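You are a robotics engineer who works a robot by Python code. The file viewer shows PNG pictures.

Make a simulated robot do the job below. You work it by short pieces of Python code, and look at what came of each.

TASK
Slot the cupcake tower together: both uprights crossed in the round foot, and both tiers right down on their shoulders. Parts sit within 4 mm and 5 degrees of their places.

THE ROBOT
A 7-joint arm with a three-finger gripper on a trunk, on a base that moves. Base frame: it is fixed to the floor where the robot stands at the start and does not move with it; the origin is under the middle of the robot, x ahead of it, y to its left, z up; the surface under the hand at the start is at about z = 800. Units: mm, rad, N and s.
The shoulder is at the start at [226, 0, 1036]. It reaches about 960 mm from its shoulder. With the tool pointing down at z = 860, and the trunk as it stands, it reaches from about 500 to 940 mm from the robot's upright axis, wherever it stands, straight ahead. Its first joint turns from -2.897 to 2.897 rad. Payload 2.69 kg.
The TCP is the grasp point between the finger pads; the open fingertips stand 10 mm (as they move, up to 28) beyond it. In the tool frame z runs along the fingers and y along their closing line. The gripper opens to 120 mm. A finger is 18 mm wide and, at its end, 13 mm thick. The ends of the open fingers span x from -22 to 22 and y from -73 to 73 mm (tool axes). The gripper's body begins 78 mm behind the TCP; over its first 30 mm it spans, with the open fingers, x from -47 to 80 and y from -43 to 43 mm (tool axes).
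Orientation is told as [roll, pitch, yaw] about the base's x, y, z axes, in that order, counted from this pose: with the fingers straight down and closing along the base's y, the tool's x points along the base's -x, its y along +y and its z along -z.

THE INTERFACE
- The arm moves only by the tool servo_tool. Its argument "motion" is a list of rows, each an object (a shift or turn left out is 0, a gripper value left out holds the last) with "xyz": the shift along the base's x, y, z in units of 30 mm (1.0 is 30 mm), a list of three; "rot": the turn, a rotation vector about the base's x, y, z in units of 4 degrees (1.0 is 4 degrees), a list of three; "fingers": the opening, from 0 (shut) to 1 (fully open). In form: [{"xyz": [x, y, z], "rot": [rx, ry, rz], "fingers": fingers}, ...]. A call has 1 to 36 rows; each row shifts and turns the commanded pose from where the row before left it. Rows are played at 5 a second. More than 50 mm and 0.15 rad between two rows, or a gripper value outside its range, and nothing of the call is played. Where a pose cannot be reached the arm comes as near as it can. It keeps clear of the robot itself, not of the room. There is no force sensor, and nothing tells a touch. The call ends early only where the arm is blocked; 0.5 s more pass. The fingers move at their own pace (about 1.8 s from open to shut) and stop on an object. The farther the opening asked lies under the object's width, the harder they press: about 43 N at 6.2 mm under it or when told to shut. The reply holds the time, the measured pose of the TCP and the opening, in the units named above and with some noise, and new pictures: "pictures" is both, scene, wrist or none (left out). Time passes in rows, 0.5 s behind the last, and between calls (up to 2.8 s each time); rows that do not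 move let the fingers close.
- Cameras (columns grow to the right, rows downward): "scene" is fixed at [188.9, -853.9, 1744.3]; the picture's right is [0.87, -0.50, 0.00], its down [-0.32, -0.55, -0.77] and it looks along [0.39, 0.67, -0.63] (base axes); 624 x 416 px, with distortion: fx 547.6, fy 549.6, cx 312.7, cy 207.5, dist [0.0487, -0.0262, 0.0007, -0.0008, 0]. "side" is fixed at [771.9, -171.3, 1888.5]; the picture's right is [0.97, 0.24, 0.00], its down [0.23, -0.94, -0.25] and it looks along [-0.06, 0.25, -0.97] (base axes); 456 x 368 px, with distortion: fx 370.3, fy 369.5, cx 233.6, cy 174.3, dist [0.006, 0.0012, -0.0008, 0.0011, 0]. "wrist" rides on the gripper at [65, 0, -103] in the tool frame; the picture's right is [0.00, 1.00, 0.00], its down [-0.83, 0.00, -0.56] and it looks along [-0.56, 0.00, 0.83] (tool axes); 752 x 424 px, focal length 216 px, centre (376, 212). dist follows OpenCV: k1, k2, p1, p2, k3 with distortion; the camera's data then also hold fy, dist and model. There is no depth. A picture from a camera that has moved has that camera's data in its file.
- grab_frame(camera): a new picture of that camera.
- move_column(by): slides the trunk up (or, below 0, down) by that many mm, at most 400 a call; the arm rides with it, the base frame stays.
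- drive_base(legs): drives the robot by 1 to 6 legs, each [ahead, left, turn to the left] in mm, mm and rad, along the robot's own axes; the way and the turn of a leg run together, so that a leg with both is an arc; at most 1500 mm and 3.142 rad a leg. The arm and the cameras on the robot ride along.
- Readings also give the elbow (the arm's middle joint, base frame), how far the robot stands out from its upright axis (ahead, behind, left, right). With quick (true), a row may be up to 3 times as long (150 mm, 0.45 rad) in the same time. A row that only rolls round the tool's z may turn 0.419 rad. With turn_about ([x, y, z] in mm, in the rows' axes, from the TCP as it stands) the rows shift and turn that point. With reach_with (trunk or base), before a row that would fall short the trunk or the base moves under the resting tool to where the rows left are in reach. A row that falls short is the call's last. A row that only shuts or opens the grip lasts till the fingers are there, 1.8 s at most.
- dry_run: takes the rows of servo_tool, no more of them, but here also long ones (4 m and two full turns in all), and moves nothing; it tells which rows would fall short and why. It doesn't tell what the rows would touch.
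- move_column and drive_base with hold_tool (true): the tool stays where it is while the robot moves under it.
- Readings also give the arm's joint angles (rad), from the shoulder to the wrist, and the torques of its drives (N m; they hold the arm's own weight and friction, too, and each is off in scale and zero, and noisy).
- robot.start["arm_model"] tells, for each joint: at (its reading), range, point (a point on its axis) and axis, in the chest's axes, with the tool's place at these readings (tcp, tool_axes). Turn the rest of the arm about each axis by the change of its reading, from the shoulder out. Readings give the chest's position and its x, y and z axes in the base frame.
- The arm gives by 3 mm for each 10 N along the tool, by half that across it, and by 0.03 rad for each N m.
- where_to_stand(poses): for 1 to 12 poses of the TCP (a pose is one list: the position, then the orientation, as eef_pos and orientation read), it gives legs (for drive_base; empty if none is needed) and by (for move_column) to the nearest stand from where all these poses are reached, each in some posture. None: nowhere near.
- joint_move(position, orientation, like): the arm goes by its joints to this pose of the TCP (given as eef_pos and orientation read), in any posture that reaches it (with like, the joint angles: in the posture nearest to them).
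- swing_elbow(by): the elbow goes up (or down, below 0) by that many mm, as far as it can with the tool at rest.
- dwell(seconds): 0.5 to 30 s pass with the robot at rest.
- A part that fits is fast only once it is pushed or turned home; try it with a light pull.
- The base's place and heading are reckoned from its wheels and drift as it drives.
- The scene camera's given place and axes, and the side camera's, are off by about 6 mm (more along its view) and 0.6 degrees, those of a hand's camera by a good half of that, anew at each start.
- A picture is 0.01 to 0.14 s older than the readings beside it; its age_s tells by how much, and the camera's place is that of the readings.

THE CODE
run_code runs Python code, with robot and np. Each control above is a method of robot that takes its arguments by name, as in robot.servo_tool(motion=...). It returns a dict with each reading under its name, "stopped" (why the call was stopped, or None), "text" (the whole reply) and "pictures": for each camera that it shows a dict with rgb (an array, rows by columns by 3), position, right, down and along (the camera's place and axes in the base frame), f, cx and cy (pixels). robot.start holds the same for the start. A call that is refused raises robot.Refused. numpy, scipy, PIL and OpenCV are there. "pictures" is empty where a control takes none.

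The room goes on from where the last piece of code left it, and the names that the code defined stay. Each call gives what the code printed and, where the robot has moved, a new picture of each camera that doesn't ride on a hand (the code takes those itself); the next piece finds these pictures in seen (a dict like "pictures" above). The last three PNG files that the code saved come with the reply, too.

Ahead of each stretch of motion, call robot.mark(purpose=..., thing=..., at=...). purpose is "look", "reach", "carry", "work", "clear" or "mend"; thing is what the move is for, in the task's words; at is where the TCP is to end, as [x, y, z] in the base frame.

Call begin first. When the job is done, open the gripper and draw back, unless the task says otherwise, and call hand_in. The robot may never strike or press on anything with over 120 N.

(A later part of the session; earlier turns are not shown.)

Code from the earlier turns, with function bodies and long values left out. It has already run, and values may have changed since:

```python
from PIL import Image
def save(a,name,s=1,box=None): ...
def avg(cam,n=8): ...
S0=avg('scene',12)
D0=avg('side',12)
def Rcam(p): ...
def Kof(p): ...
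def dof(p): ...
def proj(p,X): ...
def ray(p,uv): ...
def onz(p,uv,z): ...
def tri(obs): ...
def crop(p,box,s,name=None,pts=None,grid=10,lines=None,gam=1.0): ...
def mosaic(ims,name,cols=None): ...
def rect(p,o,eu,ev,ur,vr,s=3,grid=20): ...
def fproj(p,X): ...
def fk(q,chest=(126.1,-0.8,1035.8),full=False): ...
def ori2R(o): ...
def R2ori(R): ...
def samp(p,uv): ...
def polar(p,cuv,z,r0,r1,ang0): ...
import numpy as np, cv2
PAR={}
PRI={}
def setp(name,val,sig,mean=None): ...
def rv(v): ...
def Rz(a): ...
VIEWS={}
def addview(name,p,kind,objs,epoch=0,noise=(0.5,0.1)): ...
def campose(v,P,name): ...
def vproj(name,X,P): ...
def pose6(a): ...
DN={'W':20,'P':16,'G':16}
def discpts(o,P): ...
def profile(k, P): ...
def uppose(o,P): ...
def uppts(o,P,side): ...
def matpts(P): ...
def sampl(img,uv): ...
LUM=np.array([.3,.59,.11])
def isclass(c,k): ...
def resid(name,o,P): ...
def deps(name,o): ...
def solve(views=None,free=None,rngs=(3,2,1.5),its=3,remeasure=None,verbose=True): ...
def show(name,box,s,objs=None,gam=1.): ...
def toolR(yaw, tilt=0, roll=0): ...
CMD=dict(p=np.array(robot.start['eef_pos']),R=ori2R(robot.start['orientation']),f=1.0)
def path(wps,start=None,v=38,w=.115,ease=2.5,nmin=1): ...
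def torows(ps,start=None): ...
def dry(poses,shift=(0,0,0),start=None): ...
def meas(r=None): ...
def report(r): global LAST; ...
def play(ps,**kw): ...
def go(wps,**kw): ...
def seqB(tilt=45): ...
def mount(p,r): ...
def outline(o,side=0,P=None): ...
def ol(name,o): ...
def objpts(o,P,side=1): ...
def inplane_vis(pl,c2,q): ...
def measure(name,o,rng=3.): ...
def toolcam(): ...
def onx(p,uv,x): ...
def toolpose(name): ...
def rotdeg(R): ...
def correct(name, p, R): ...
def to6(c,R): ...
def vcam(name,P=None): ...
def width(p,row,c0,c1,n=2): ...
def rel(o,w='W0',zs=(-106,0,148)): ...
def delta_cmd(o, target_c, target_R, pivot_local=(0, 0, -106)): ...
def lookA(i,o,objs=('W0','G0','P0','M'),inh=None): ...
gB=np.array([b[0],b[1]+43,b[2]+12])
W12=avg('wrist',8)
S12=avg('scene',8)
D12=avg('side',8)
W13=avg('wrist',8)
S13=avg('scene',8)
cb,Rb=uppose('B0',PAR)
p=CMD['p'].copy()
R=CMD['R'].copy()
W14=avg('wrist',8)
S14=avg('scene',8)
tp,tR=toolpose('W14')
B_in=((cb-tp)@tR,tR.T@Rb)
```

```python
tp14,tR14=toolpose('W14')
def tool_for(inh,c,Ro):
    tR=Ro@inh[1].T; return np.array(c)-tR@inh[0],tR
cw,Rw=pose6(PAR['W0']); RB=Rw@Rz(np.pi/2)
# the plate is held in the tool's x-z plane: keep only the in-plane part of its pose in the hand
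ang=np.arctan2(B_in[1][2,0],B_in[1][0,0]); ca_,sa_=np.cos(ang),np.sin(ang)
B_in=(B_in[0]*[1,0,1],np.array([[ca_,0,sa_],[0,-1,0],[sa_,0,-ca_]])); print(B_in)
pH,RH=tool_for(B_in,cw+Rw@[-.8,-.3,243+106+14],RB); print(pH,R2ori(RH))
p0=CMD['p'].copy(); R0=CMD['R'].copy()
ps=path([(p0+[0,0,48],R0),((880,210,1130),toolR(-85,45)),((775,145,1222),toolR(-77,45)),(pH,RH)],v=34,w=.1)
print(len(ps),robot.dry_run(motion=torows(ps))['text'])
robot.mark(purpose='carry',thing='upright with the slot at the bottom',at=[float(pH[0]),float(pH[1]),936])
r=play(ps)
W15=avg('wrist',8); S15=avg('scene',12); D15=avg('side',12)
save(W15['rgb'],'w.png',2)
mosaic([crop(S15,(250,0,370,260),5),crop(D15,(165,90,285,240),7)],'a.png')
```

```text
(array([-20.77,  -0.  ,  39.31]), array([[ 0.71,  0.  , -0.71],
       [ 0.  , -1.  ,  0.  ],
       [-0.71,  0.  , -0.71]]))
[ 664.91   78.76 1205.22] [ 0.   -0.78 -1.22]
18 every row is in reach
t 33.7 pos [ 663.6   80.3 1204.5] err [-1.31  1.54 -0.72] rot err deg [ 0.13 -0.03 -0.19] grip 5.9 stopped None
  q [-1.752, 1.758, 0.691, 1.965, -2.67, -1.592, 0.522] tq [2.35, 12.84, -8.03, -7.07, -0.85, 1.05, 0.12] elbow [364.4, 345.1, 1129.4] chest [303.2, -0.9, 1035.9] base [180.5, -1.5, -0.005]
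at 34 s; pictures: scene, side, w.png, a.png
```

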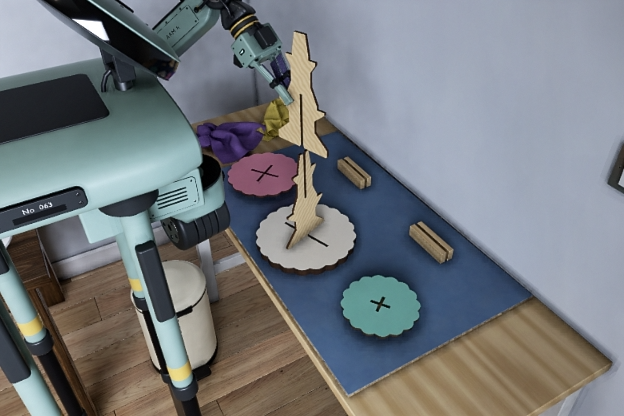

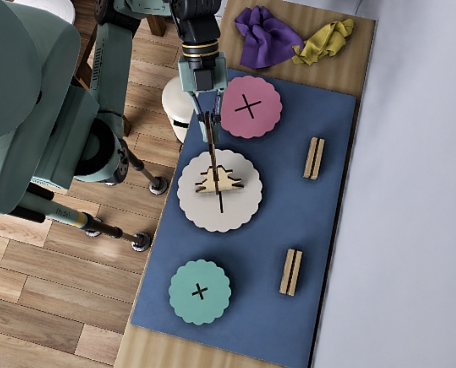

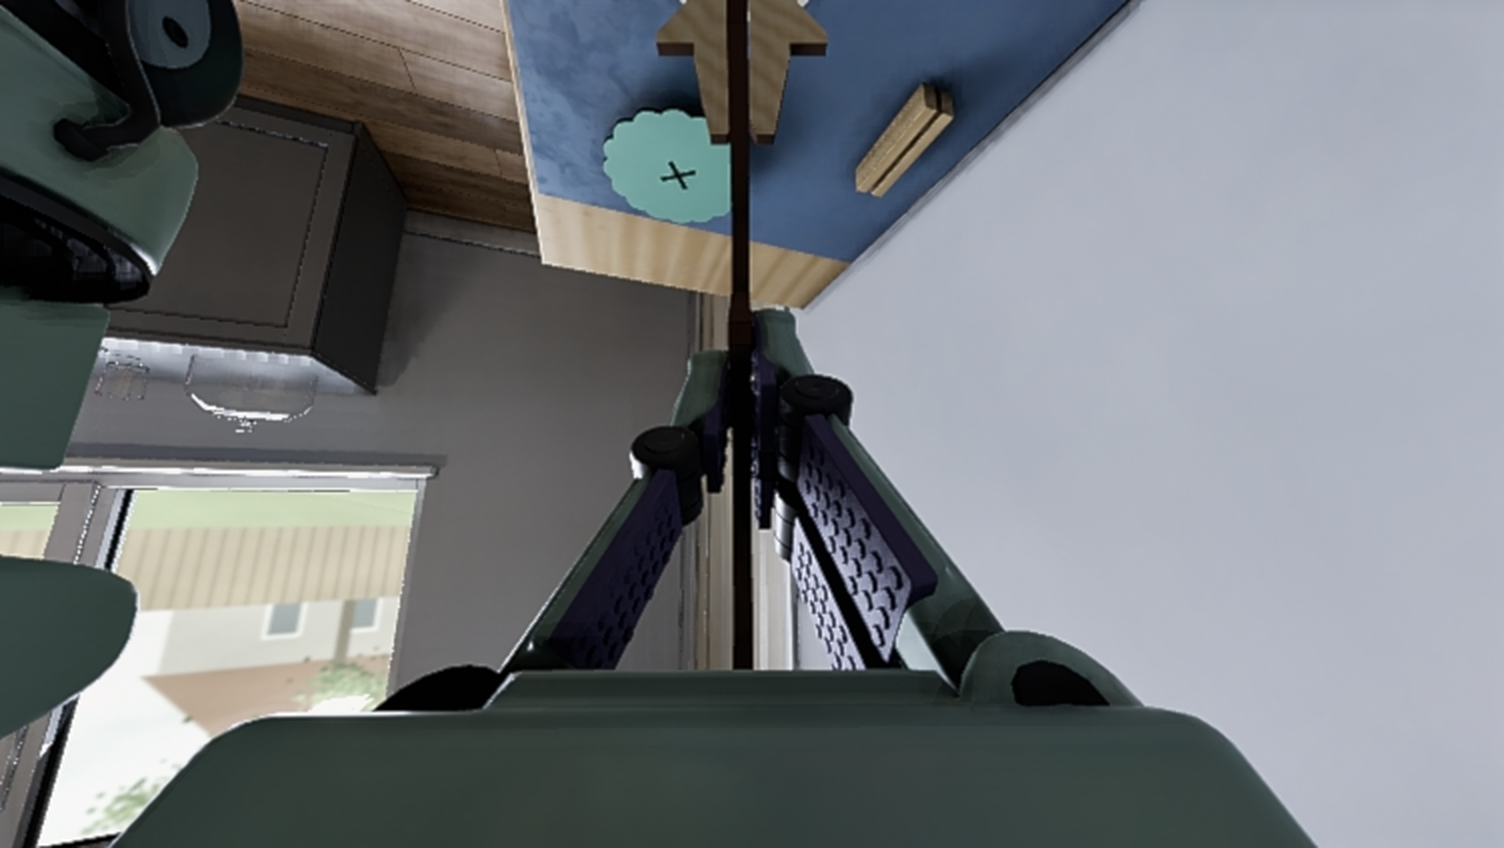

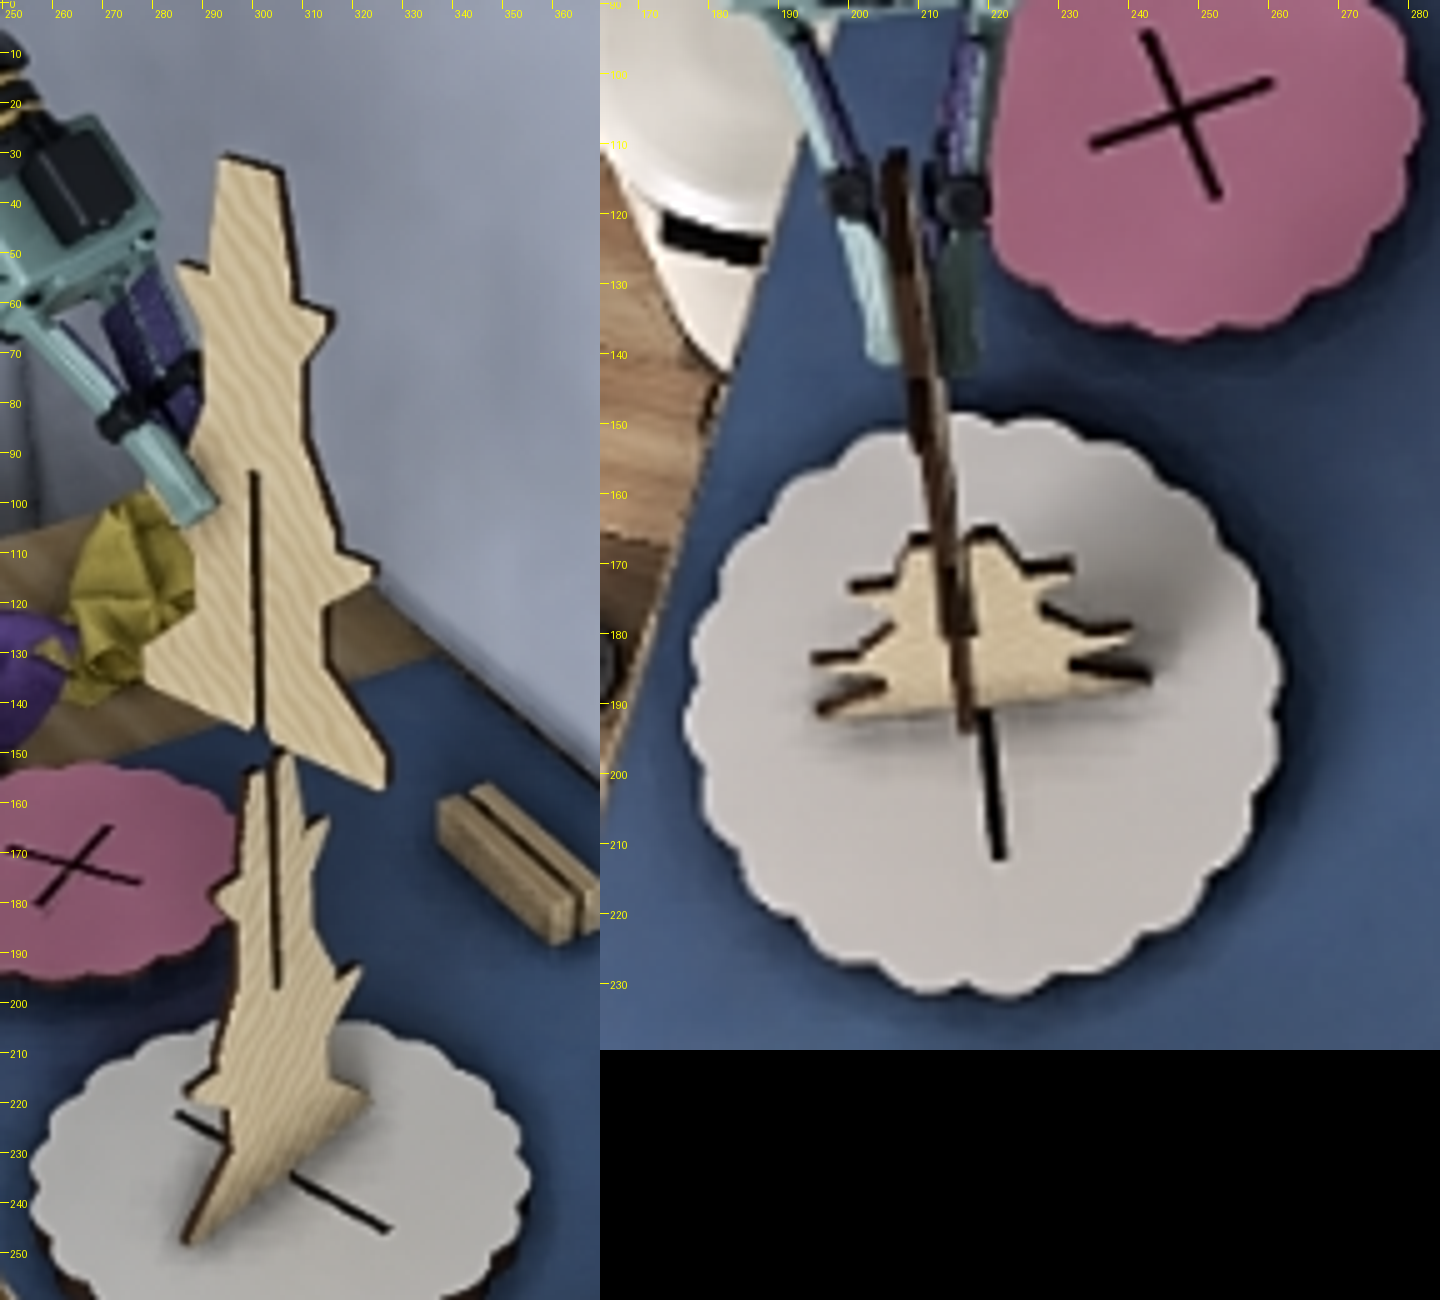

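```python
lib3=r'''
def faces_of(o,P):
    # list of (pts3d, normal, class); holes are added for the discs
    c,Ro=pose6(P[o]); F=[]
    if o[0] in 'AB':
        pl=profile(o[0],P); t=P['sh_U'][-1]; n=len(pl)
        for s in (1,-1): F.append((np.c_[pl[:,0],np.zeros(n)+s*t/2,pl[:,1]],np.array([0,s,0.]),o[0]+'f',None))
        for i in range(n):
            a,b=pl[i],pl[(i+1)%n]; e=b-a; L=np.linalg.norm(e)
            if L<1e-6: continue
            nn=np.array([e[1],0,-e[0]])/L
            F.append((np.array([[a[0],-t/2,a[1]],[b[0],-t/2,b[1]],[b[0],t/2,b[1]],[a[0],t/2,a[1]]]),nn,o[0]+('u' if nn[2]>.5 else 's'),None))
    else:
        k=o[0]; N=DN[k]; R,dep,_=P['sh_'+k]; L,w,t=P['sl_'+k]; w=w/2
        th=(np.arange(N*8)+4)*2*np.pi/N/8; r=R-dep*(1-np.abs(np.cos(N*th/2))); pl=np.c_[r*np.cos(th),r*np.sin(th)]
        q=np.array([[L,-w],[L,w],[w,w]]); M=np.array([[0,1],[-1,0]]); cr=np.vstack([q,q@M,q@M@M,q@M@M@M])
        F.append((np.c_[pl,np.zeros(len(pl))],np.array([0,0,1.]),k+'f',np.c_[cr,np.zeros(12)]))
        if k=='W': F.append((np.c_[cr,np.zeros(12)-12],np.array([0,0,1.]),'Wh',None))
        else: F.append((np.c_[pl,np.zeros(len(pl))-t],np.array([0,0,-1.]),k+'b',np.c_[cr,np.zeros(12)-t]))
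        for poly,sg,cl in ((pl,1,'s'),(cr,-1,'h')):
            for i in range(len(poly)):
                a,b=poly[i],poly[(i+1)%len(poly)]; e=b-a; nn=sg*np.array([e[1],-e[0],0])/np.linalg.norm(e)
                F.append((np.array([[*a,0],[*b,0],[*b,-t],[*a,-t]]),nn,k+cl,None))
    return [(X@Ro.T+c,Ro@n,cl,None if h is None else h@Ro.T+c) for X,n,cl,h in F]
class RF:
    def __init__(s,name,objs,box,ss=6,bg=None,excl=(),gam=2.2,fitobjs=None):
        s.name=name; s.objs=objs; s.box=box; s.ss=ss; s.gam=gam; v=VIEWS[name]
        s.img=v['img'][box[1]:box[3],box[0]:box[2]].astype(float); s.h,s.w=s.img.shape[:2]
        q=vcam(name); U,V=np.meshgrid(np.arange(box[0],box[2]),np.arange(box[1],box[3]))
        d=(ray(q,np.c_[U.ravel(),V.ravel()])@Rcam(q).T).reshape(s.h,s.w,3); d/=d[...,2:]
        s.rays=cv2.resize(d.astype(np.float32),None,fx=ss,fy=ss,interpolation=cv2.INTER_LINEAR)
        s.cls=sorted({f[2] for o in objs for f in faces_of(o,PAR)}); s.excl=excl; s.bgp=bg; s.psf=np.array(PSF[v['kind']]); s.fitobjs=fitobjs
        s.prep()
    def labels(s):
        ss=s.ss; H,Wd=s.h*ss,s.w*ss; lab=np.zeros((H,Wd),np.uint8); zb=np.full((H,Wd),1e9,np.float32); c,R=campose(VIEWS[s.name],PAR,s.name)
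        for o in s.objs:
            F=[f for f in faces_of(o,PAR) if (c-f[0][0])@f[1]>0]
            allp=vproj(s.name,np.vstack([f[0] for f in F]),PAR); i0=0
            for X,n,cl,h in F:
                uv=(allp[i0:i0+len(X)]-s.box[:2]+.5)*ss-.5; i0+=len(X)
                if ((X-c)@R[2]).min()<5: continue
                x0,y0=np.clip(np.floor(uv.min(0)).astype(int)-1,0,[Wd,H]); x1,y1=np.clip(np.ceil(uv.max(0)).astype(int)+2,0,[Wd,H])
                if x1<=x0 or y1<=y0: continue
                m=fill(uv-[x0,y0],y1-y0,x1-x0)
                if h is not None: m&=~fill((vproj(s.name,h,PAR)-s.box[:2]+.5)*ss-.5-[x0,y0],y1-y0,x1-x0)
                den=s.rays[y0:y1,x0:x1]@(R@n).astype(np.float32); z=((X[0]-c)@n)/np.minimum(den,-1e-6)
                m&=z<zb[y0:y1,x0:x1]; zb[y0:y1,x0:x1][m]=z[m]; lab[y0:y1,x0:x1][m]=s.cls.index(cl)+1
        return lab
    def cover(s,lab=None):
        lab=s.labels() if lab is None else lab
        return np.stack([cv2.resize(cv2.GaussianBlur((lab==i).astype(np.float32),(0,0),max(s.psf[0],.05)*s.ss),(s.w,s.h),interpolation=cv2.INTER_AREA) for i in range(len(s.cls)+1)],-1)
    def prep(s):
        lab=s.labels(); C=s.cover(lab); obj=(C[...,0]<.98).astype(np.uint8); k=np.ones((3,3),np.uint8)
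        big=cv2.dilate(obj,k,iterations=1)
        bg=cv2.inpaint(s.img.astype(np.uint8),big,2,cv2.INPAINT_TELEA).astype(float)
        if s.bgp is not None:
            b=s.bgp[s.box[1]:s.box[3],s.box[0]:s.box[2]].astype(float); ratio=np.clip((s.img+8)/(b+8)*100,0,255).astype(np.uint8)
            ratio=cv2.GaussianBlur(cv2.inpaint(ratio,big,3,cv2.INPAINT_TELEA).astype(float),(0,0),1.5)/100; bg=np.where(big[...,None]>0,(b+8)*ratio-8,s.img)
        s.bg=np.clip(bg,0,255)
        sel=[i+1 for i,cl in enumerate(s.cls) if s.fitobjs is None or cl[0] in s.fitobjs]
        edge=((C[...,sel]>.03)&(C[...,sel]<.97)).any(-1).astype(np.uint8); m=cv2.dilate(edge,k)>0
        m[:2]=m[-2:]=False; m[:,:2]=m[:,-2:]=False
        U,V=np.meshgrid(np.arange(s.box[0],s.box[2]),np.arange(s.box[1],s.box[3]))
        ex=np.zeros(m.shape,bool)
        for e in s.excl:
            if np.ndim(e)==1: ex|=(U>=e[0])&(U<=e[2])&(V>=e[1])&(V<=e[3])
            else: ex|=fill(np.array(e,float)-s.box[:2],s.h,s.w)
        s.m=m&~ex; s.col=[]
        for i,cl in enumerate(s.cls):
            w=(C[...,i+1]>.97)&~ex
            if cl[1] in 'fb':
                w=cv2.erode(w.astype(np.uint8),k)>0 if cv2.erode(w.astype(np.uint8),k).sum()>5 else w
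                if w.sum()>0:
                    med=np.median(s.img[w],0); w&=np.abs(s.img-med).max(-1)<70
                    den=cv2.GaussianBlur(w.astype(float),(0,0),3)[...,None]; s.col.append((cv2.GaussianBlur(s.img*w[...,None],(0,0),3)+1e-3*med)/(den+1e-3))
                else: s.col.append(np.array([170.,150,115]))
            else: s.col.append(s.dark.get(cl,np.array([45.,30,22])) if hasattr(s,'dark') else np.array([45.,30,22]))
        if not hasattr(s,'dark'): s.dark={}
        s.fitdark(C)
    def fitdark(s,C):
        for it in range(2):
            for i,cl in enumerate(s.cls):
                if cl[1] in 'fb' or (C[...,i+1]*s.m).sum()<2: continue
                r0=s.res(C); c0=s.col[i].copy(); s.col[i]=c0*1.1; J=(s.res(C)-r0)/.1; w=1/(1+(r0/15)**2)
                s.col[i]=c0*np.clip(1-(J*w)@r0/((J*w)@J+200),.6,1.5); s.dark[cl]=s.col[i]
    def synth(s,C=None):
        C=s.cover() if C is None else C; g=s.gam
        I=C[...,:1]*s.bg**g
        for i,c in enumerate(s.col): I=I+C[...,i+1:i+2]*np.clip(c,0,255)**g
        I=np.clip(I,0,None)**(1/g)
        return np.clip(I+s.psf[1]*(I-cv2.GaussianBlur(I,(0,0),s.psf[2])),0,255)
    def res(s,C=None):
        d=(s.synth(C)-s.img)[s.m]; return np.r_[d@LUM,.3*(d[:,0]-d[:,2])]
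    def pic(s,k=8,gam=.8):
        f=lambda a:Image.fromarray((255*(np.clip(a,0,255)/255)**gam).astype(np.uint8)).resize((s.w*k,s.h*k),Image.BICUBIC)
        sy=s.synth(); d=np.repeat((128+2*((sy-s.img)@LUM)*s.m)[...,None],3,2); return [f(s.img),f(sy),f(d)]
def fill(uv,H,Wd):
    # exact even-odd fill at pixel centres
    a=uv; b=np.roll(uv,-1,0); ys=np.arange(H)[:,None]; cr=(a[None,:,1]<=ys)!=(b[None,:,1]<=ys); r,e=np.nonzero(cr)
    x=a[e,0]+(r-a[e,1])*(b[e,0]-a[e,0])/(b[e,1]-a[e,1]); acc=np.zeros((H,Wd+1),np.int16); np.add.at(acc,(r,np.clip(np.ceil(x).astype(int),0,Wd)),1)
    return (np.cumsum(acc,1)[:,:Wd]&1)>0
PSF={'scene':[.3,.6,1.],'side':[.3,.6,1.],'wrist':[.3,.5,1.]}
def rfit(rfs,free,its=3,sig=14,psf=False,verbose=True):
    # free: list of (key,indices,steps)
    cols=[(k,i,st) for k,ii,sts in free for i,st in zip(ii,np.ones(len(ii))*sts)]
    for it in range(its):
        Hh=np.diag([1/PRI[k][1][i]**2 for k,i,_ in cols]); g=np.array([(PAR[k][i]-PRI[k][0][i])/PRI[k][1][i]**2 for k,i,_ in cols])
        for f in rfs:
            f.prep(); lab=f.labels(); r=f.res(f.cover(lab)); J=np.zeros((len(r),len(cols)))
            dp={k for o in f.objs for k in deps(f.name,o)}|{'sl_'+o[0] for o in f.objs}
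            for j,(k,i,st) in enumerate(cols):
                if k not in dp: continue
                PAR[k][i]+=st; a=f.res(); PAR[k][i]-=2*st; b=f.res(); PAR[k][i]+=st; J[:,j]=(a-b)/(2*st)
            w=1/sig**2/(1+(r/12)**2); Hh+=J.T@(J*w[:,None]); g+=J.T@(w*r)
            if psf:
                Jp=[]
                for i in range(2):
                    f.psf[i]+=.05; Jp.append((f.res(f.cover(lab))-r)/.05); f.psf[i]-=.05
                Jp=np.array(Jp).T; f.psf[:2]=np.clip(f.psf[:2]-np.linalg.solve(Jp.T@(Jp*w[:,None])+np.eye(2)*10,Jp.T@(w*r)),.1,2)
        dx=-np.linalg.solve(Hh,g)
        for (k,i,_),d in zip(cols,dx): PAR[k][i]+=d
    sd=np.sqrt(np.diag(np.linalg.inv(Hh)))
    if verbose:
        print(' '.join('%s:%.1f'%(f.name,np.median(abs(f.res()))) + (str(f.psf) if psf else '') for f in rfs),'last step',abs(dx).max().round(2))
        for k,ii,_ in free: print(k,PAR[k][list(ii)],'+-',sd[[j for j,c in enumerate(cols) if c[0]==k]])
P6=lambda o:(o,range(6),[.4,.4,.4,.4,.25,.25])
'''
open('lib3.py','w').write(lib3); exec(lib3)
setp('sl_W',[69.8,6.4,18],[1,.5,.5]); setp('sl_P',[43,7,6],[1,.5,.5]); setp('sl_G',[22.5,7,6],[1,.5,.5])
addview('W15',W15,'wrist',['G0']); addview('S15',S15,'scene',['B1']); addview('D15',D15,'side',[])
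VIEWS['W15']['excl']=[(350,0,390,120)]
solve(views=['W15'],free=['n_W15'],rngs=(3,1.5))
tp,tR=toolpose('W15'); print(tp-CMD['p'],rotdeg(tR@CMD['R'].T))
setp('B1',to6(tp+tR@B_in[0],tR@B_in[1]),[3,3,3,1,1,1]); rel('B1')
VIEWS['S15']['zmin']={'B1':-200}; VIEWS['S15']['excl']=[(250,50,294,106),(298,147,312,160)]
solve(views=['S15'],free=['B1'],rngs=(2,1.5)); rel('B1')
import time; t0=time.time()
fing=[(250,50),(291,50),(291,86),(296,100),(287,108),(250,108)]
bgS=S0['rgb']
fS=RF('S15',['A7','B1','W0'],(272,24,334,256),ss=5,bg=bgS,excl=[fing,(272,236,334,256)],fitobjs='AB')
fD=RF('D15',['A7','B1','W0'],(188,104,250,200),ss=6,bg=D0['rgb'],excl=[(188,104,225,146)],fitobjs='AB')
fW=RF('W15',['A7','B1'],(320,0,422,150),ss=5,excl=[(320,0,422,4)])
print(time.time()-t0)
for g_ in (1,1.5,2.2):
    for f in (fS,fD,fW): f.gam=g_; f.prep(); print(g_,f.name,np.abs(f.res()).mean().round(2),end='; ')
mosaic(fS.pic(6),'a.png'); mosaic(fD.pic(6)+fW.pic(5),'b.png',3)
```

```text
W15 G0:104/0.13
n_W15 [ 0.35  0.16 -0.22  0.16 -0.08  0.09] +- [0.45 0.44 0.47 0.04 0.07 0.07]
[-0.43 -0.43  0.06] [ 0.22 -0.11 -0.09]
B1 z -106 [[-1.15, -68.2, 256.73], [-1.05, -0.2, 256.93], [-0.94, 67.8, 257.13]]
B1 z 0 [[-1.37, -0.52, 362.93]]
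B1 z 148 [[-1.83, -0.96, 510.93]]
S15 B1:244/0.16
B1 [ 678.88   37.58 1193.    109.87    0.21    0.31] +- [1.04 1.9  1.18 0.31 0.24 0.15]
B1 z -106 [[-2.03, -68.76, 257.59], [-2.05, -0.76, 257.95], [-2.07, 67.24, 258.31]]
B1 z 0 [[-1.64, -1.31, 363.95]]
B1 z 148 [[-1.06, -2.09, 511.94]]
0.5811150074005127
1 S15 6.04; 1 D15 13.41; 1 W15 11.16; 1.5 S15 5.83; 1.5 D15 13.43; 1.5 W15 11.0; 2.2 S15 6.22; 2.2 D15 13.69; 2.2 W15 10.87;
at 34 s; pictures: a.png, b.png
```

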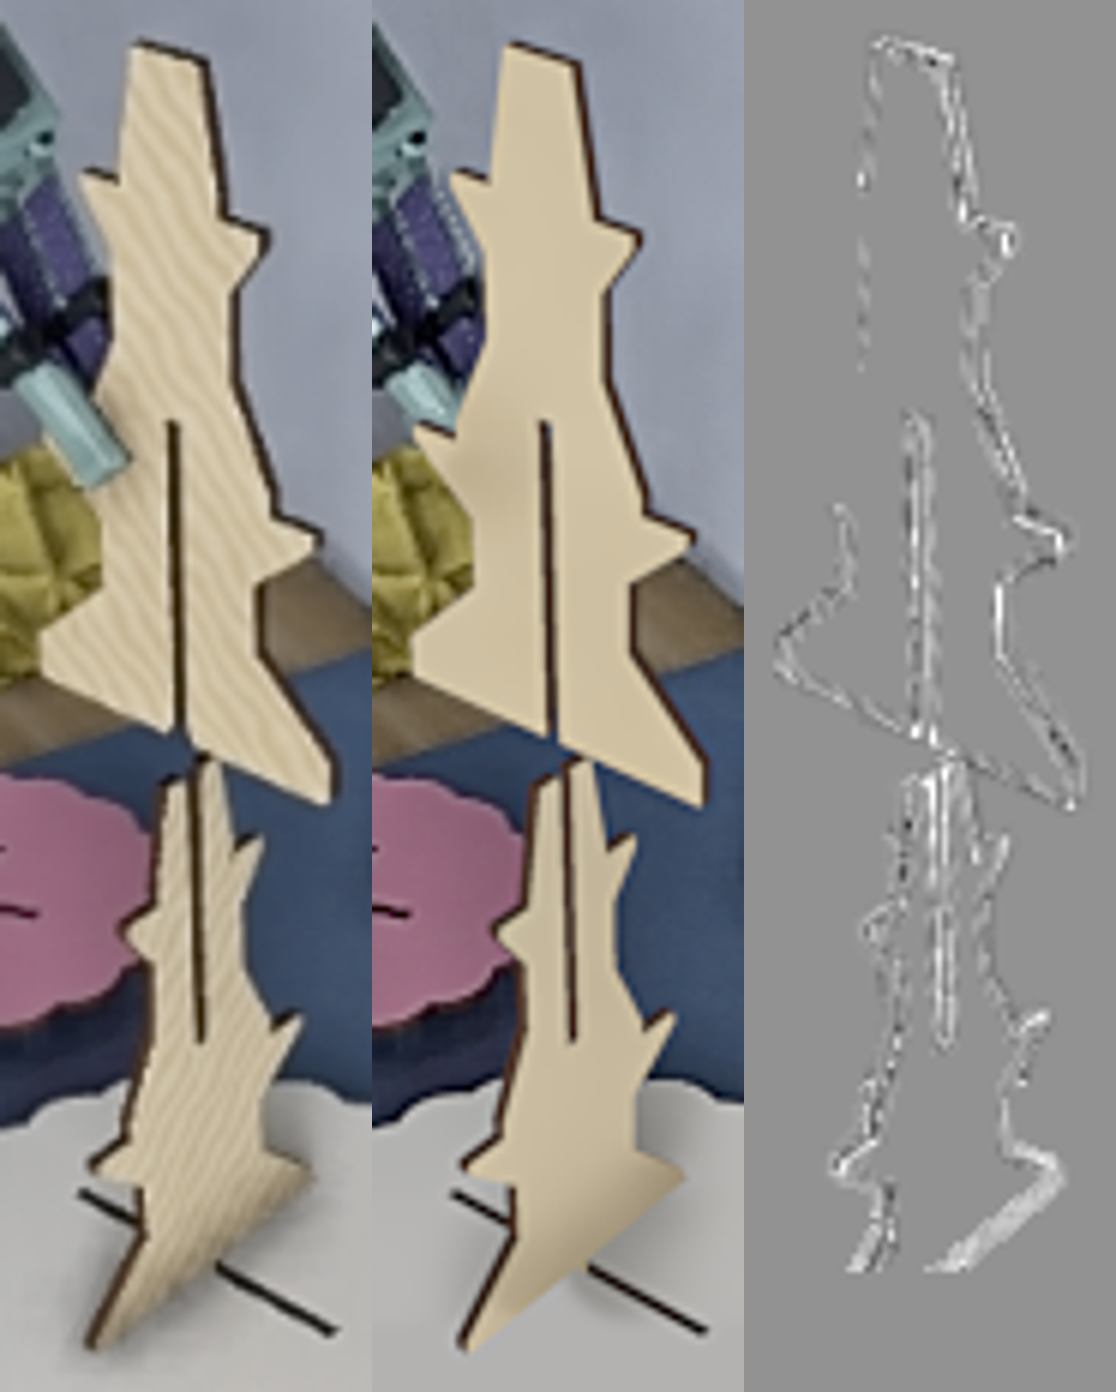

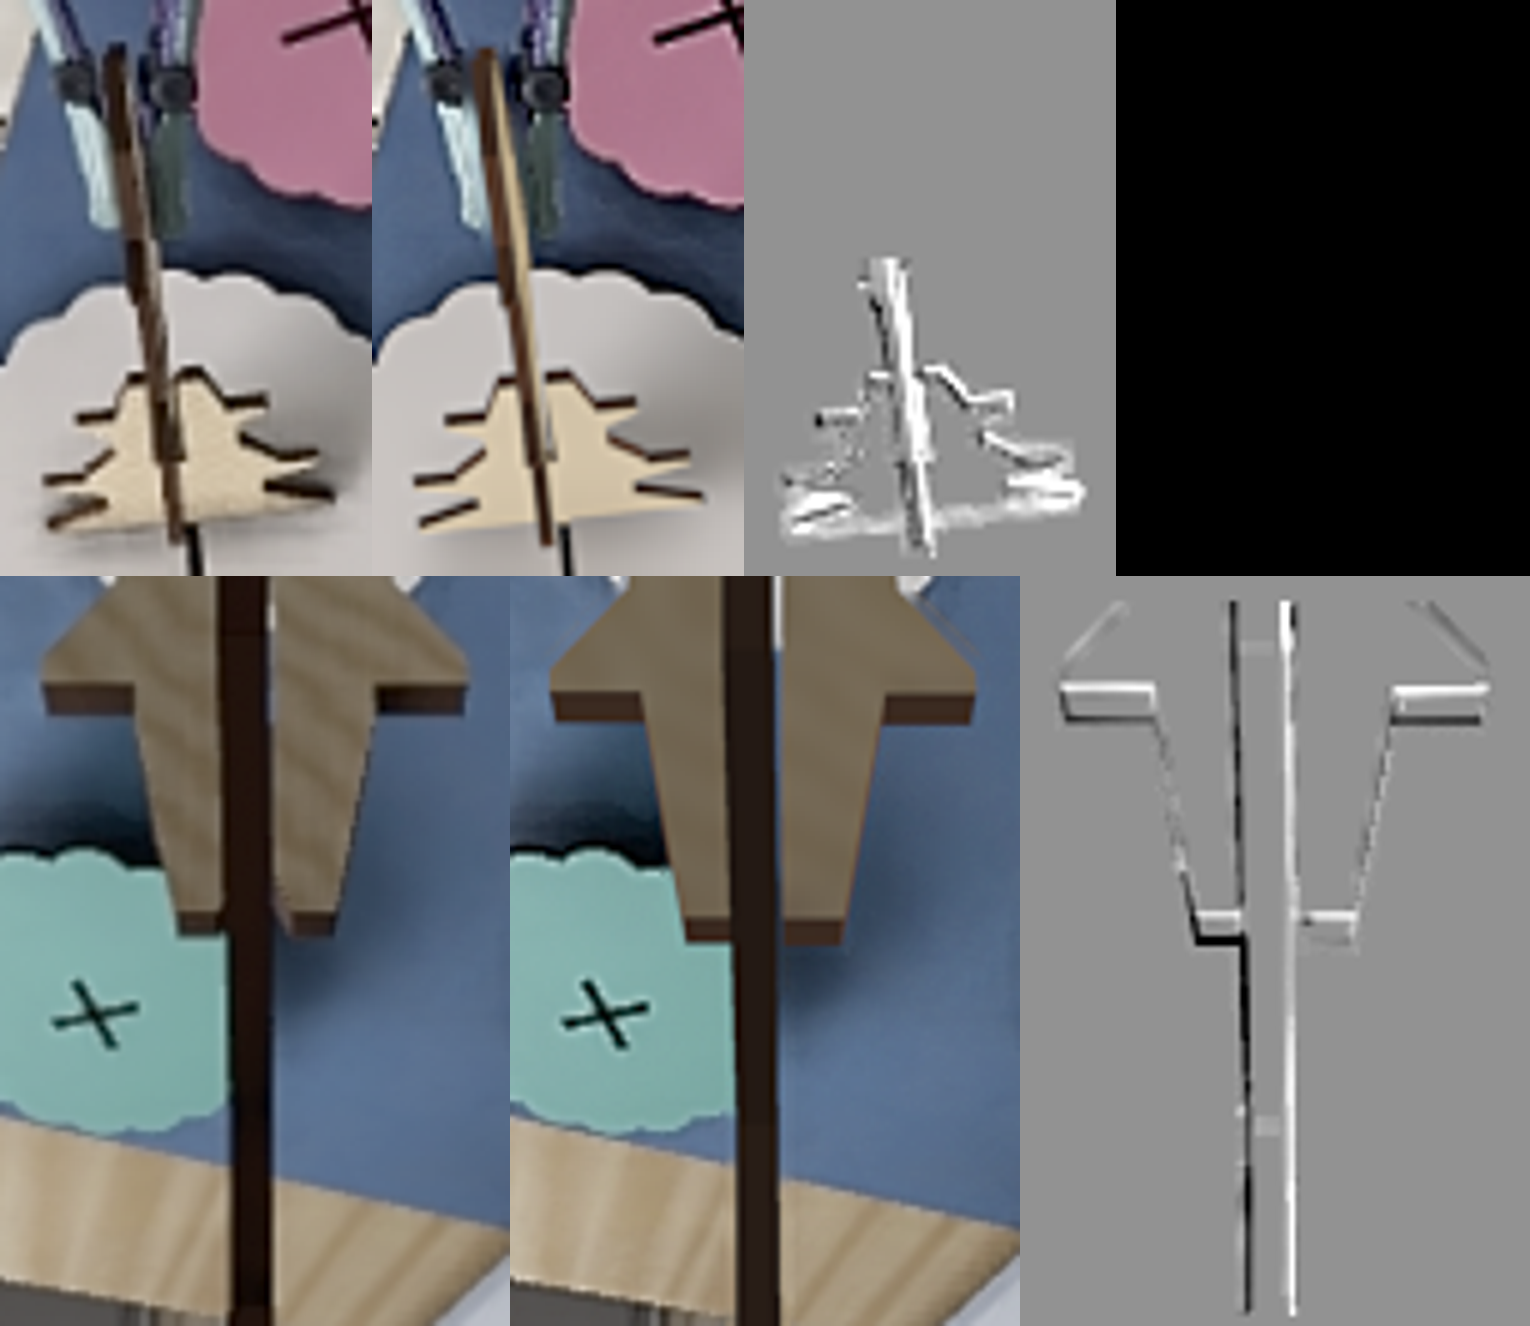

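```python
setp('ch',[2.5,6],[1,2])
def profile2(k,P):
    w0,zb,z1,w1,z2,z3,w2,z4,w3,z5,w4,z6,z7,w5,z8,z9,w6,zt,w7,sw,zs,t=P['sh_U']; cw_,chh=P['ch']
    h=[(w0,zb),(w0,z1),(w1,z2),(w1,z3),(w2,z4),(w2,0),(w3,0),(w3,z5),(w4,z6),(w4,z7),(w5,z8),(w5,z9),(w6,z9),(w7,zt)]
    if k=='A': h=h+[(sw+cw_,zt),(sw,zt-chh),(sw,zs)]
    else: h=[(sw,zs),(sw,zb+chh),(sw+cw_,zb)]+h
    h=np.array(h); return np.vstack([h,h[::-1]*[-1,1]])
lib3b=lib3.replace("pl=profile(o[0],P); t=P['sh_U'][-1]; n=len(pl)","pl=profile2(o[0],P); t=P['sh_U'][-1]; n=len(pl)").replace("gam=2.2","gam=1.5").replace("|{'sl_'+o[0] for o in f.objs}","|{'sl_'+o[0] for o in f.objs}|{'ch'}")
lib3b=lib3b.replace("if cl[1] in 'fb':\n","if cl[1] in 'fb' and cl not in s.flat:\n").replace("if cl[1] in 'fb' or (C","if (cl[1] in 'fb' and cl not in s.flat) or (C").replace("fitobjs=None):","fitobjs=None,flat=()):\n        s.flat=flat")
exec(lib3b); open('lib3.py','w').write(lib3b)
fS=RF('S15',['A7','B1','W0'],(272,24,334,226),ss=5,bg=bgS,excl=[fing,(272,212,334,256)],fitobjs='AB')
fD=RF('D15',['A7','B1','W0'],(188,140,250,200),ss=6,bg=D0['rgb'],excl=[(188,104,225,146),(188,185,211,200),(221,182,250,200),(215,165,221,182)],fitobjs='AB',flat=('Bf',))
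fW=RF('W15',['A7','B1'],(320,0,422,150),ss=5,excl=[(320,0,422,4)],flat=('Bf',))
fW11=RF('W11',['A7'],(352,58,388,256),ss=5,flat=('Af',))
fW12=RF('W12',['A7'],(192,172,268,312),ss=4)
fS12=RF('S12',['A7','W0'],(280,142,330,220),ss=5,bg=bgS,excl=[(272,212,334,256)],fitobjs='A')
fD12=RF('D12',['A7','W0'],(188,158,250,190),ss=6,bg=D0['rgb'],excl=[(188,185,211,200),(221,182,250,200)],fitobjs='A')
PRI['n_W11'][0][:]=PAR['n_W11']; PRI['n_W15'][0][:]=PAR['n_W15']; PRI['n_W15'][1][:]=[.6,.6,.6,.08,.08,.08]
PRI['sh_U'][1][-1]=.5
PRI['B1'][0][:]=to6(tp+tR@B_in[0],tR@B_in[1])
t0=time.time()
free=[P6('A7'),P6('B1'),('n_W15',range(6),[.3,.3,.3,.1,.1,.1])]
rfit([fS,fD,fW,fW11,fS12,fD12],free,its=2,psf=True)
rfit([fS,fD,fW,fW11,fS12,fD12],free+[('sh_U',[0,1,3,6,8,10,13,15,16,17,18,19,20,21],.3),('ch',[0,1],[.5,1])],its=2,psf=True)
print(time.time()-t0); rel('A7',zs=(-106,22,148)); rel('B1',zs=(-106,22,148))
mosaic(fS.pic(6),'a.png'); mosaic(fD.pic(6)+fW.pic(5),'b.png',3); mosaic(fW11.pic(5)+fW12.pic(5),'c.png')
```

```text
S15:2.7[0.31 0.48 1.  ] D15:2.5[0.31 0.47 1.  ] W15:3.2[0.23 0.1  1.  ] W11:2.3[0.33 0.17 1.  ] S12:2.6[0.35 0.47 1.  ] D12:2.8[0.32 0.55 1.  ] last step 0.3
A7 [678.92  38.77 924.24  19.6    0.14  -0.04] +- [0.03 0.02 0.04 0.02 0.01 0.02]
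B1 [ 679.13   37.86 1192.79  109.85    0.19    0.31] +- [0.02 0.04 0.04 0.03 0.02 0.01]
n_W15 [ 0.4  -0.37 -0.3   0.1  -0.1   0.15] +- [0.09 0.11 0.15 0.03 0.02 0.03]
S15:2.6[0.32 0.41 1.  ] D15:2.4[0.33 0.43 1.  ] W15:2.5[0.51 0.39 1.  ] W11:2.2[0.35 0.11 1.  ] S12:2.5[0.35 0.39 1.  ] D12:2.8[0.31 0.51 1.  ] last step 0.59
A7 [678.99  38.84 923.96  19.69   0.15  -0.02] +- [0.03 0.02 0.06 0.02 0.01 0.02]
B1 [ 679.21   38.01 1192.61  109.77    0.21    0.25] +- [0.03 0.05 0.06 0.03 0.03 0.02]
n_W15 [ 0.63 -0.2   0.27  0.02 -0.09  0.12] +- [0.08 0.09 0.13 0.02 0.02 0.03]
sh_U [  69.16 -105.83   35.76   62.15   42.25   25.58   38.81   99.69   22.44  148.42   13.91    3.52   22.02    5.82] +- [0.07 0.08 0.08 0.12 0.07 0.04 0.05 0.07 0.05 0.06 0.04 0.03 0.16 0.01]
ch [2.3  7.42] +- [0.1  0.56]
30.637240648269653
A7 z -106 [[-69.01, 0.25, -11.17], [-1.01, 0.07, -11.1], [66.99, -0.12, -11.02]]
A7 z 22 [[-1.16, -0.22, 116.9]]
A7 z 148 [[-1.3, -0.5, 242.9]]
B1 z -106 [[-1.6, -68.5, 257.23], [-1.5, -0.5, 257.56], [-1.41, 67.49, 257.89]]
B1 z 22 [[-1.11, -1.13, 385.56]]
B1 z 148 [[-0.73, -1.74, 511.56]]
at 34 s; pictures: a.png, b.png, c.png
```

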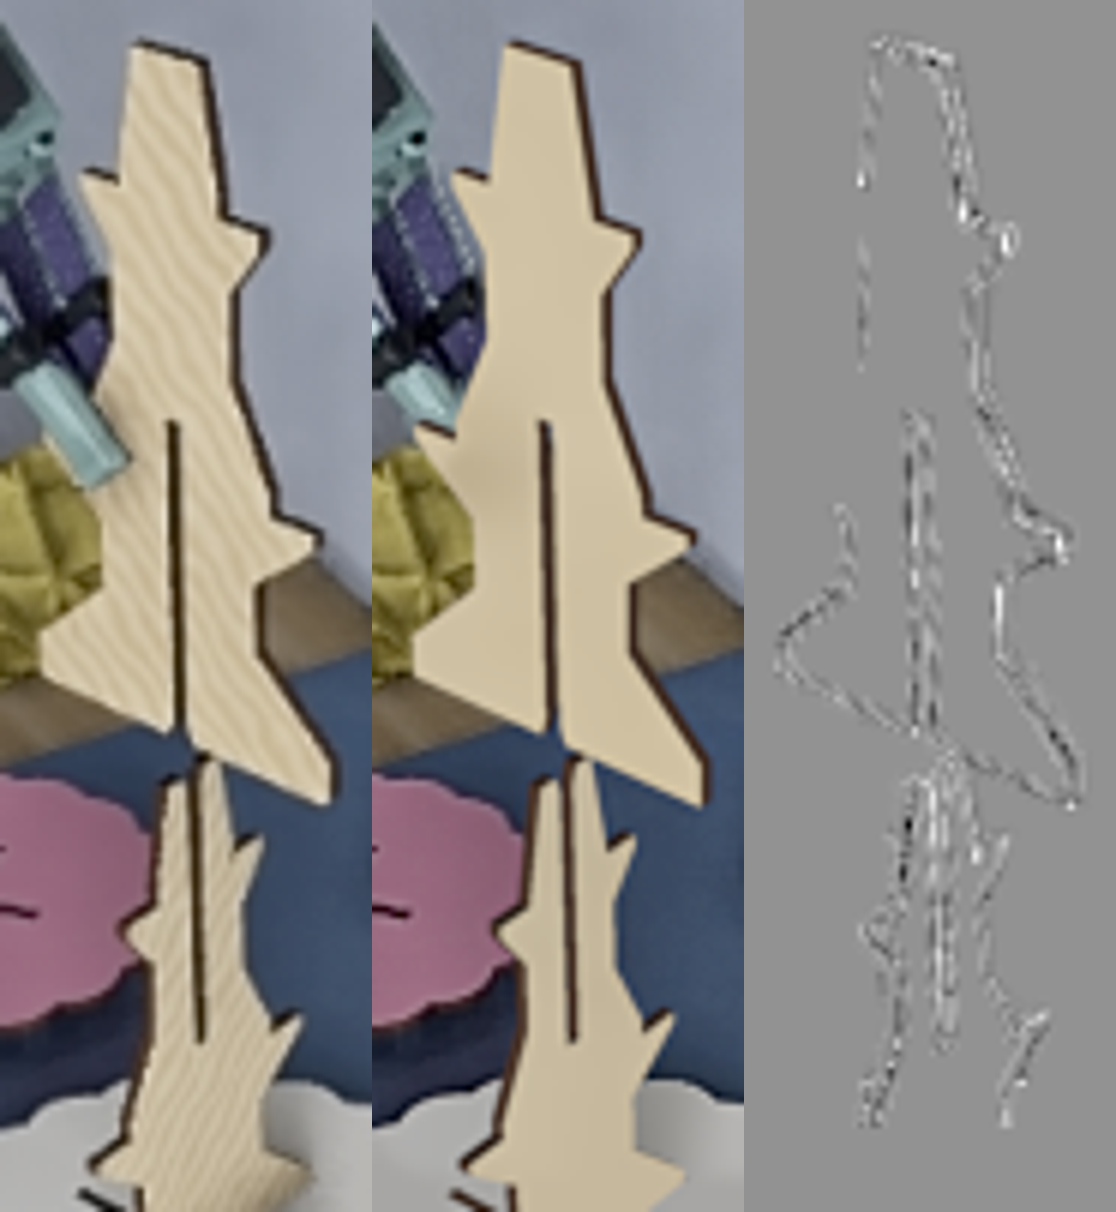

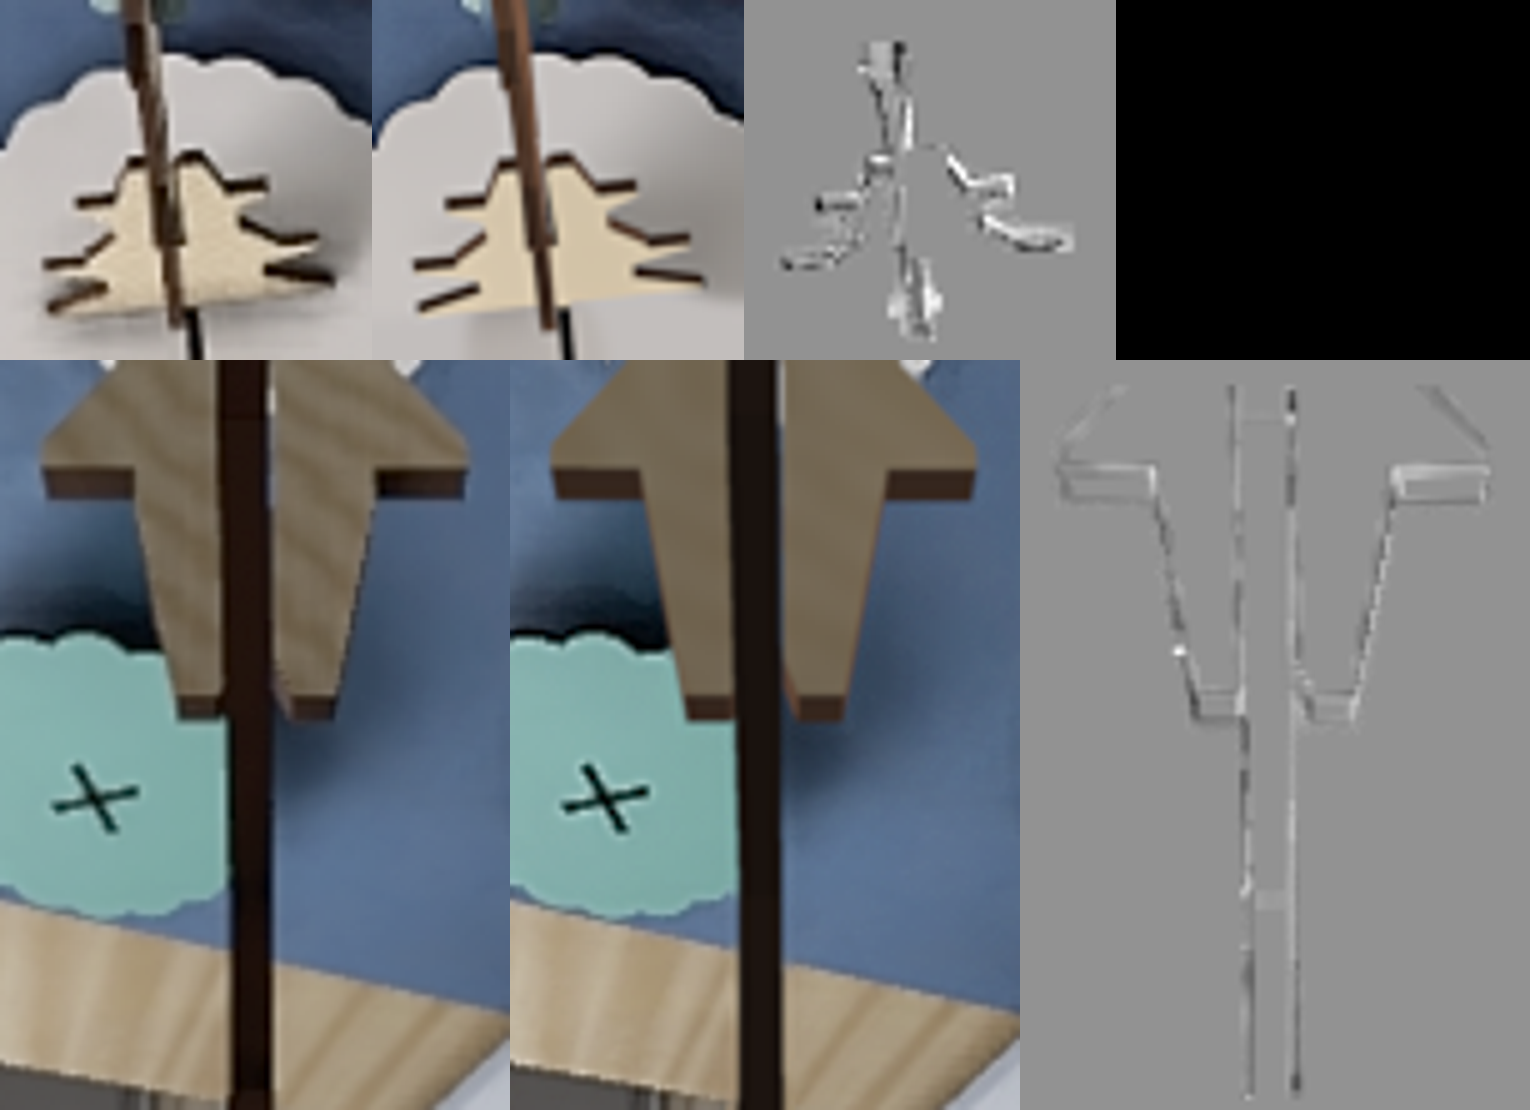

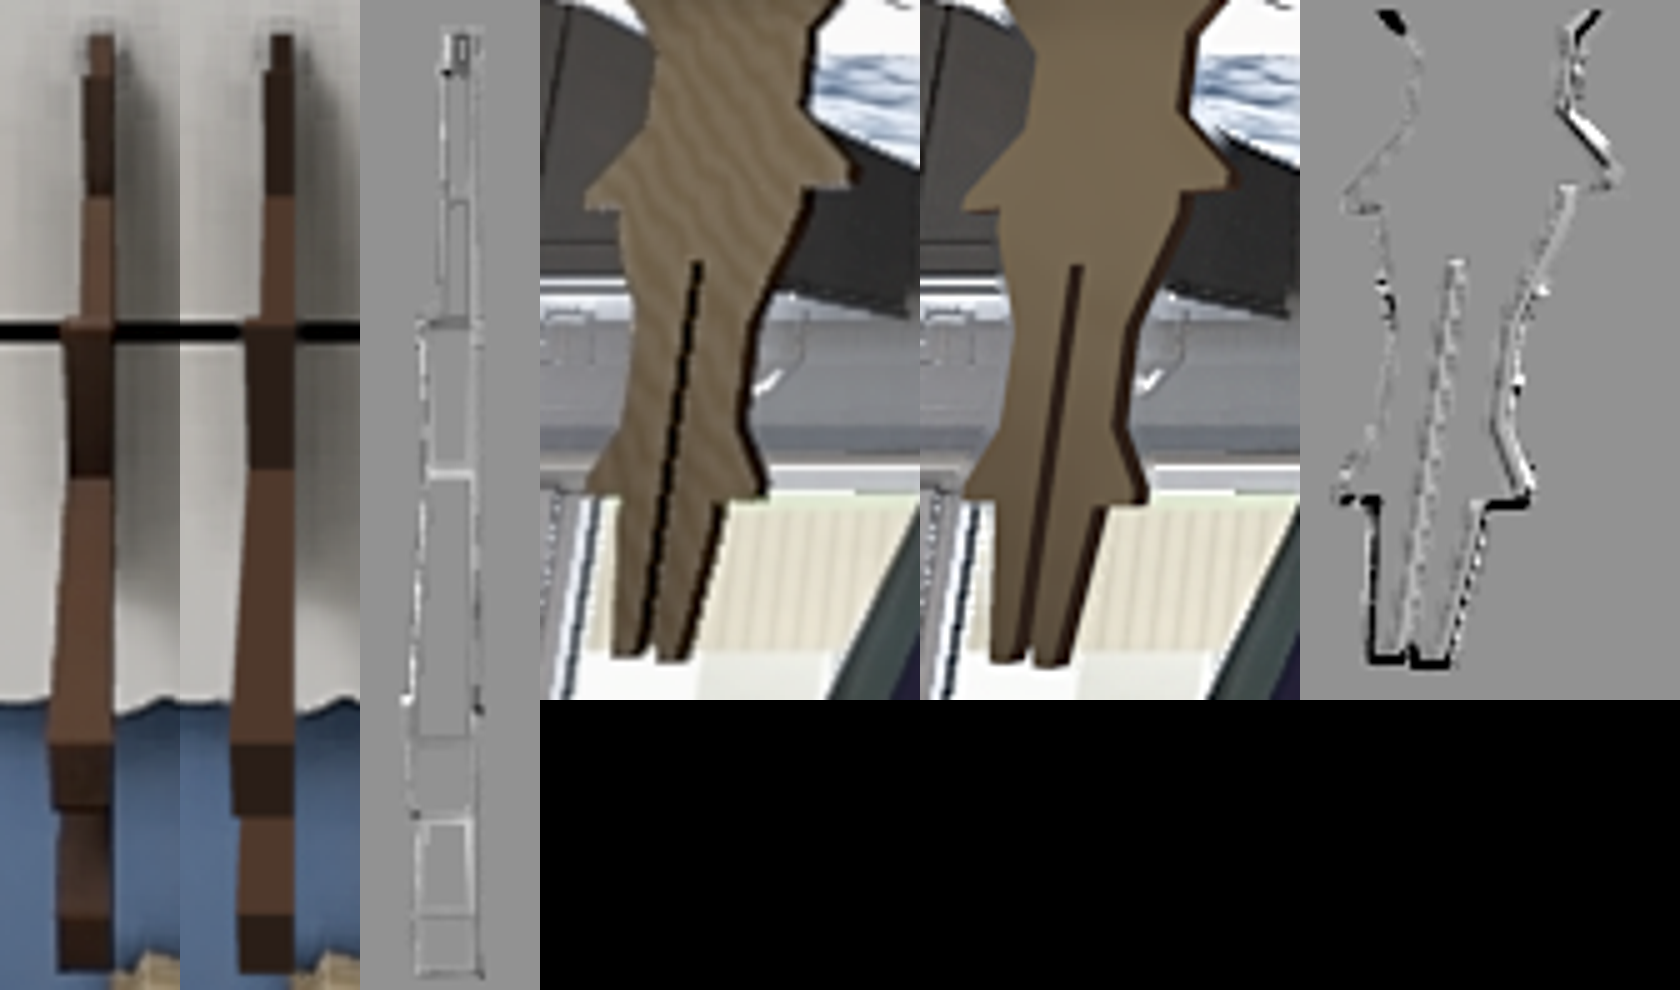

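```python
cb1,Rb1=pose6(PAR['B1']); tp,tR=toolpose('W15'); B_in=((cb1-tp)@tR,tR.T@Rb1); print(B_in)
ca7,Ra7=pose6(PAR['A7'])
Rt=rv(np.radians([.05,0,0]))@RB
p1,R1=delta_cmd('B1',ca7+Ra7@[0,0,254+6]+[0.1,0,0],Rt); p2,R2=delta_cmd('B1',ca7+Ra7@[0,0,145]+[0.1,0,0],Rt)
print(p1-CMD['p'],p2-CMD['p'],rotdeg(R1@CMD['R'].T))
ps=path([(p1,R1),(p2,R2)],v=13,ease=2.5)
print(len(ps),robot.dry_run(motion=torows(ps))['text'])
robot.mark(purpose='work',thing='upright with the slot at the bottom, crossed into the other and the round foot',at=[665,79,936])
r=play(ps)
W16=avg('wrist',8); S16=avg('scene',12); D16=avg('side',12)
save(W16['rgb'],'w.png',2)
mosaic([crop(S16,(250,50,370,260),5),crop(D16,(165,110,285,240),7)],'a.png')
```

```text
(array([-20.6 ,   0.01,  39.45]), array([[ 0.71, -0.  , -0.71],
       [ 0.  , -1.  ,  0.01],
       [-0.71, -0.  , -0.71]]))
[-0.33  0.19 -8.83] [  -0.29    0.48 -123.83] [-0.15 -0.26  0.08]
12 every row is in reach
t 36.5 pos [ 664.2   79.8 1082. ] err [-0.42  0.56  0.61] rot err deg [0.12 0.17 0.08] grip 5.9 stopped None
  q [-1.84, 1.515, 0.871, 2.244, -2.484, -1.494, 0.581] tq [1.49, 12.55, -9.13, -5.5, -0.67, 1.23, 0.09] elbow [336.0, 356.7, 1039.2] chest [302.5, -0.6, 1040.4] base [180.5, -1.5, -0.005]
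at 36 s; pictures: scene, side, w.png, a.png
```

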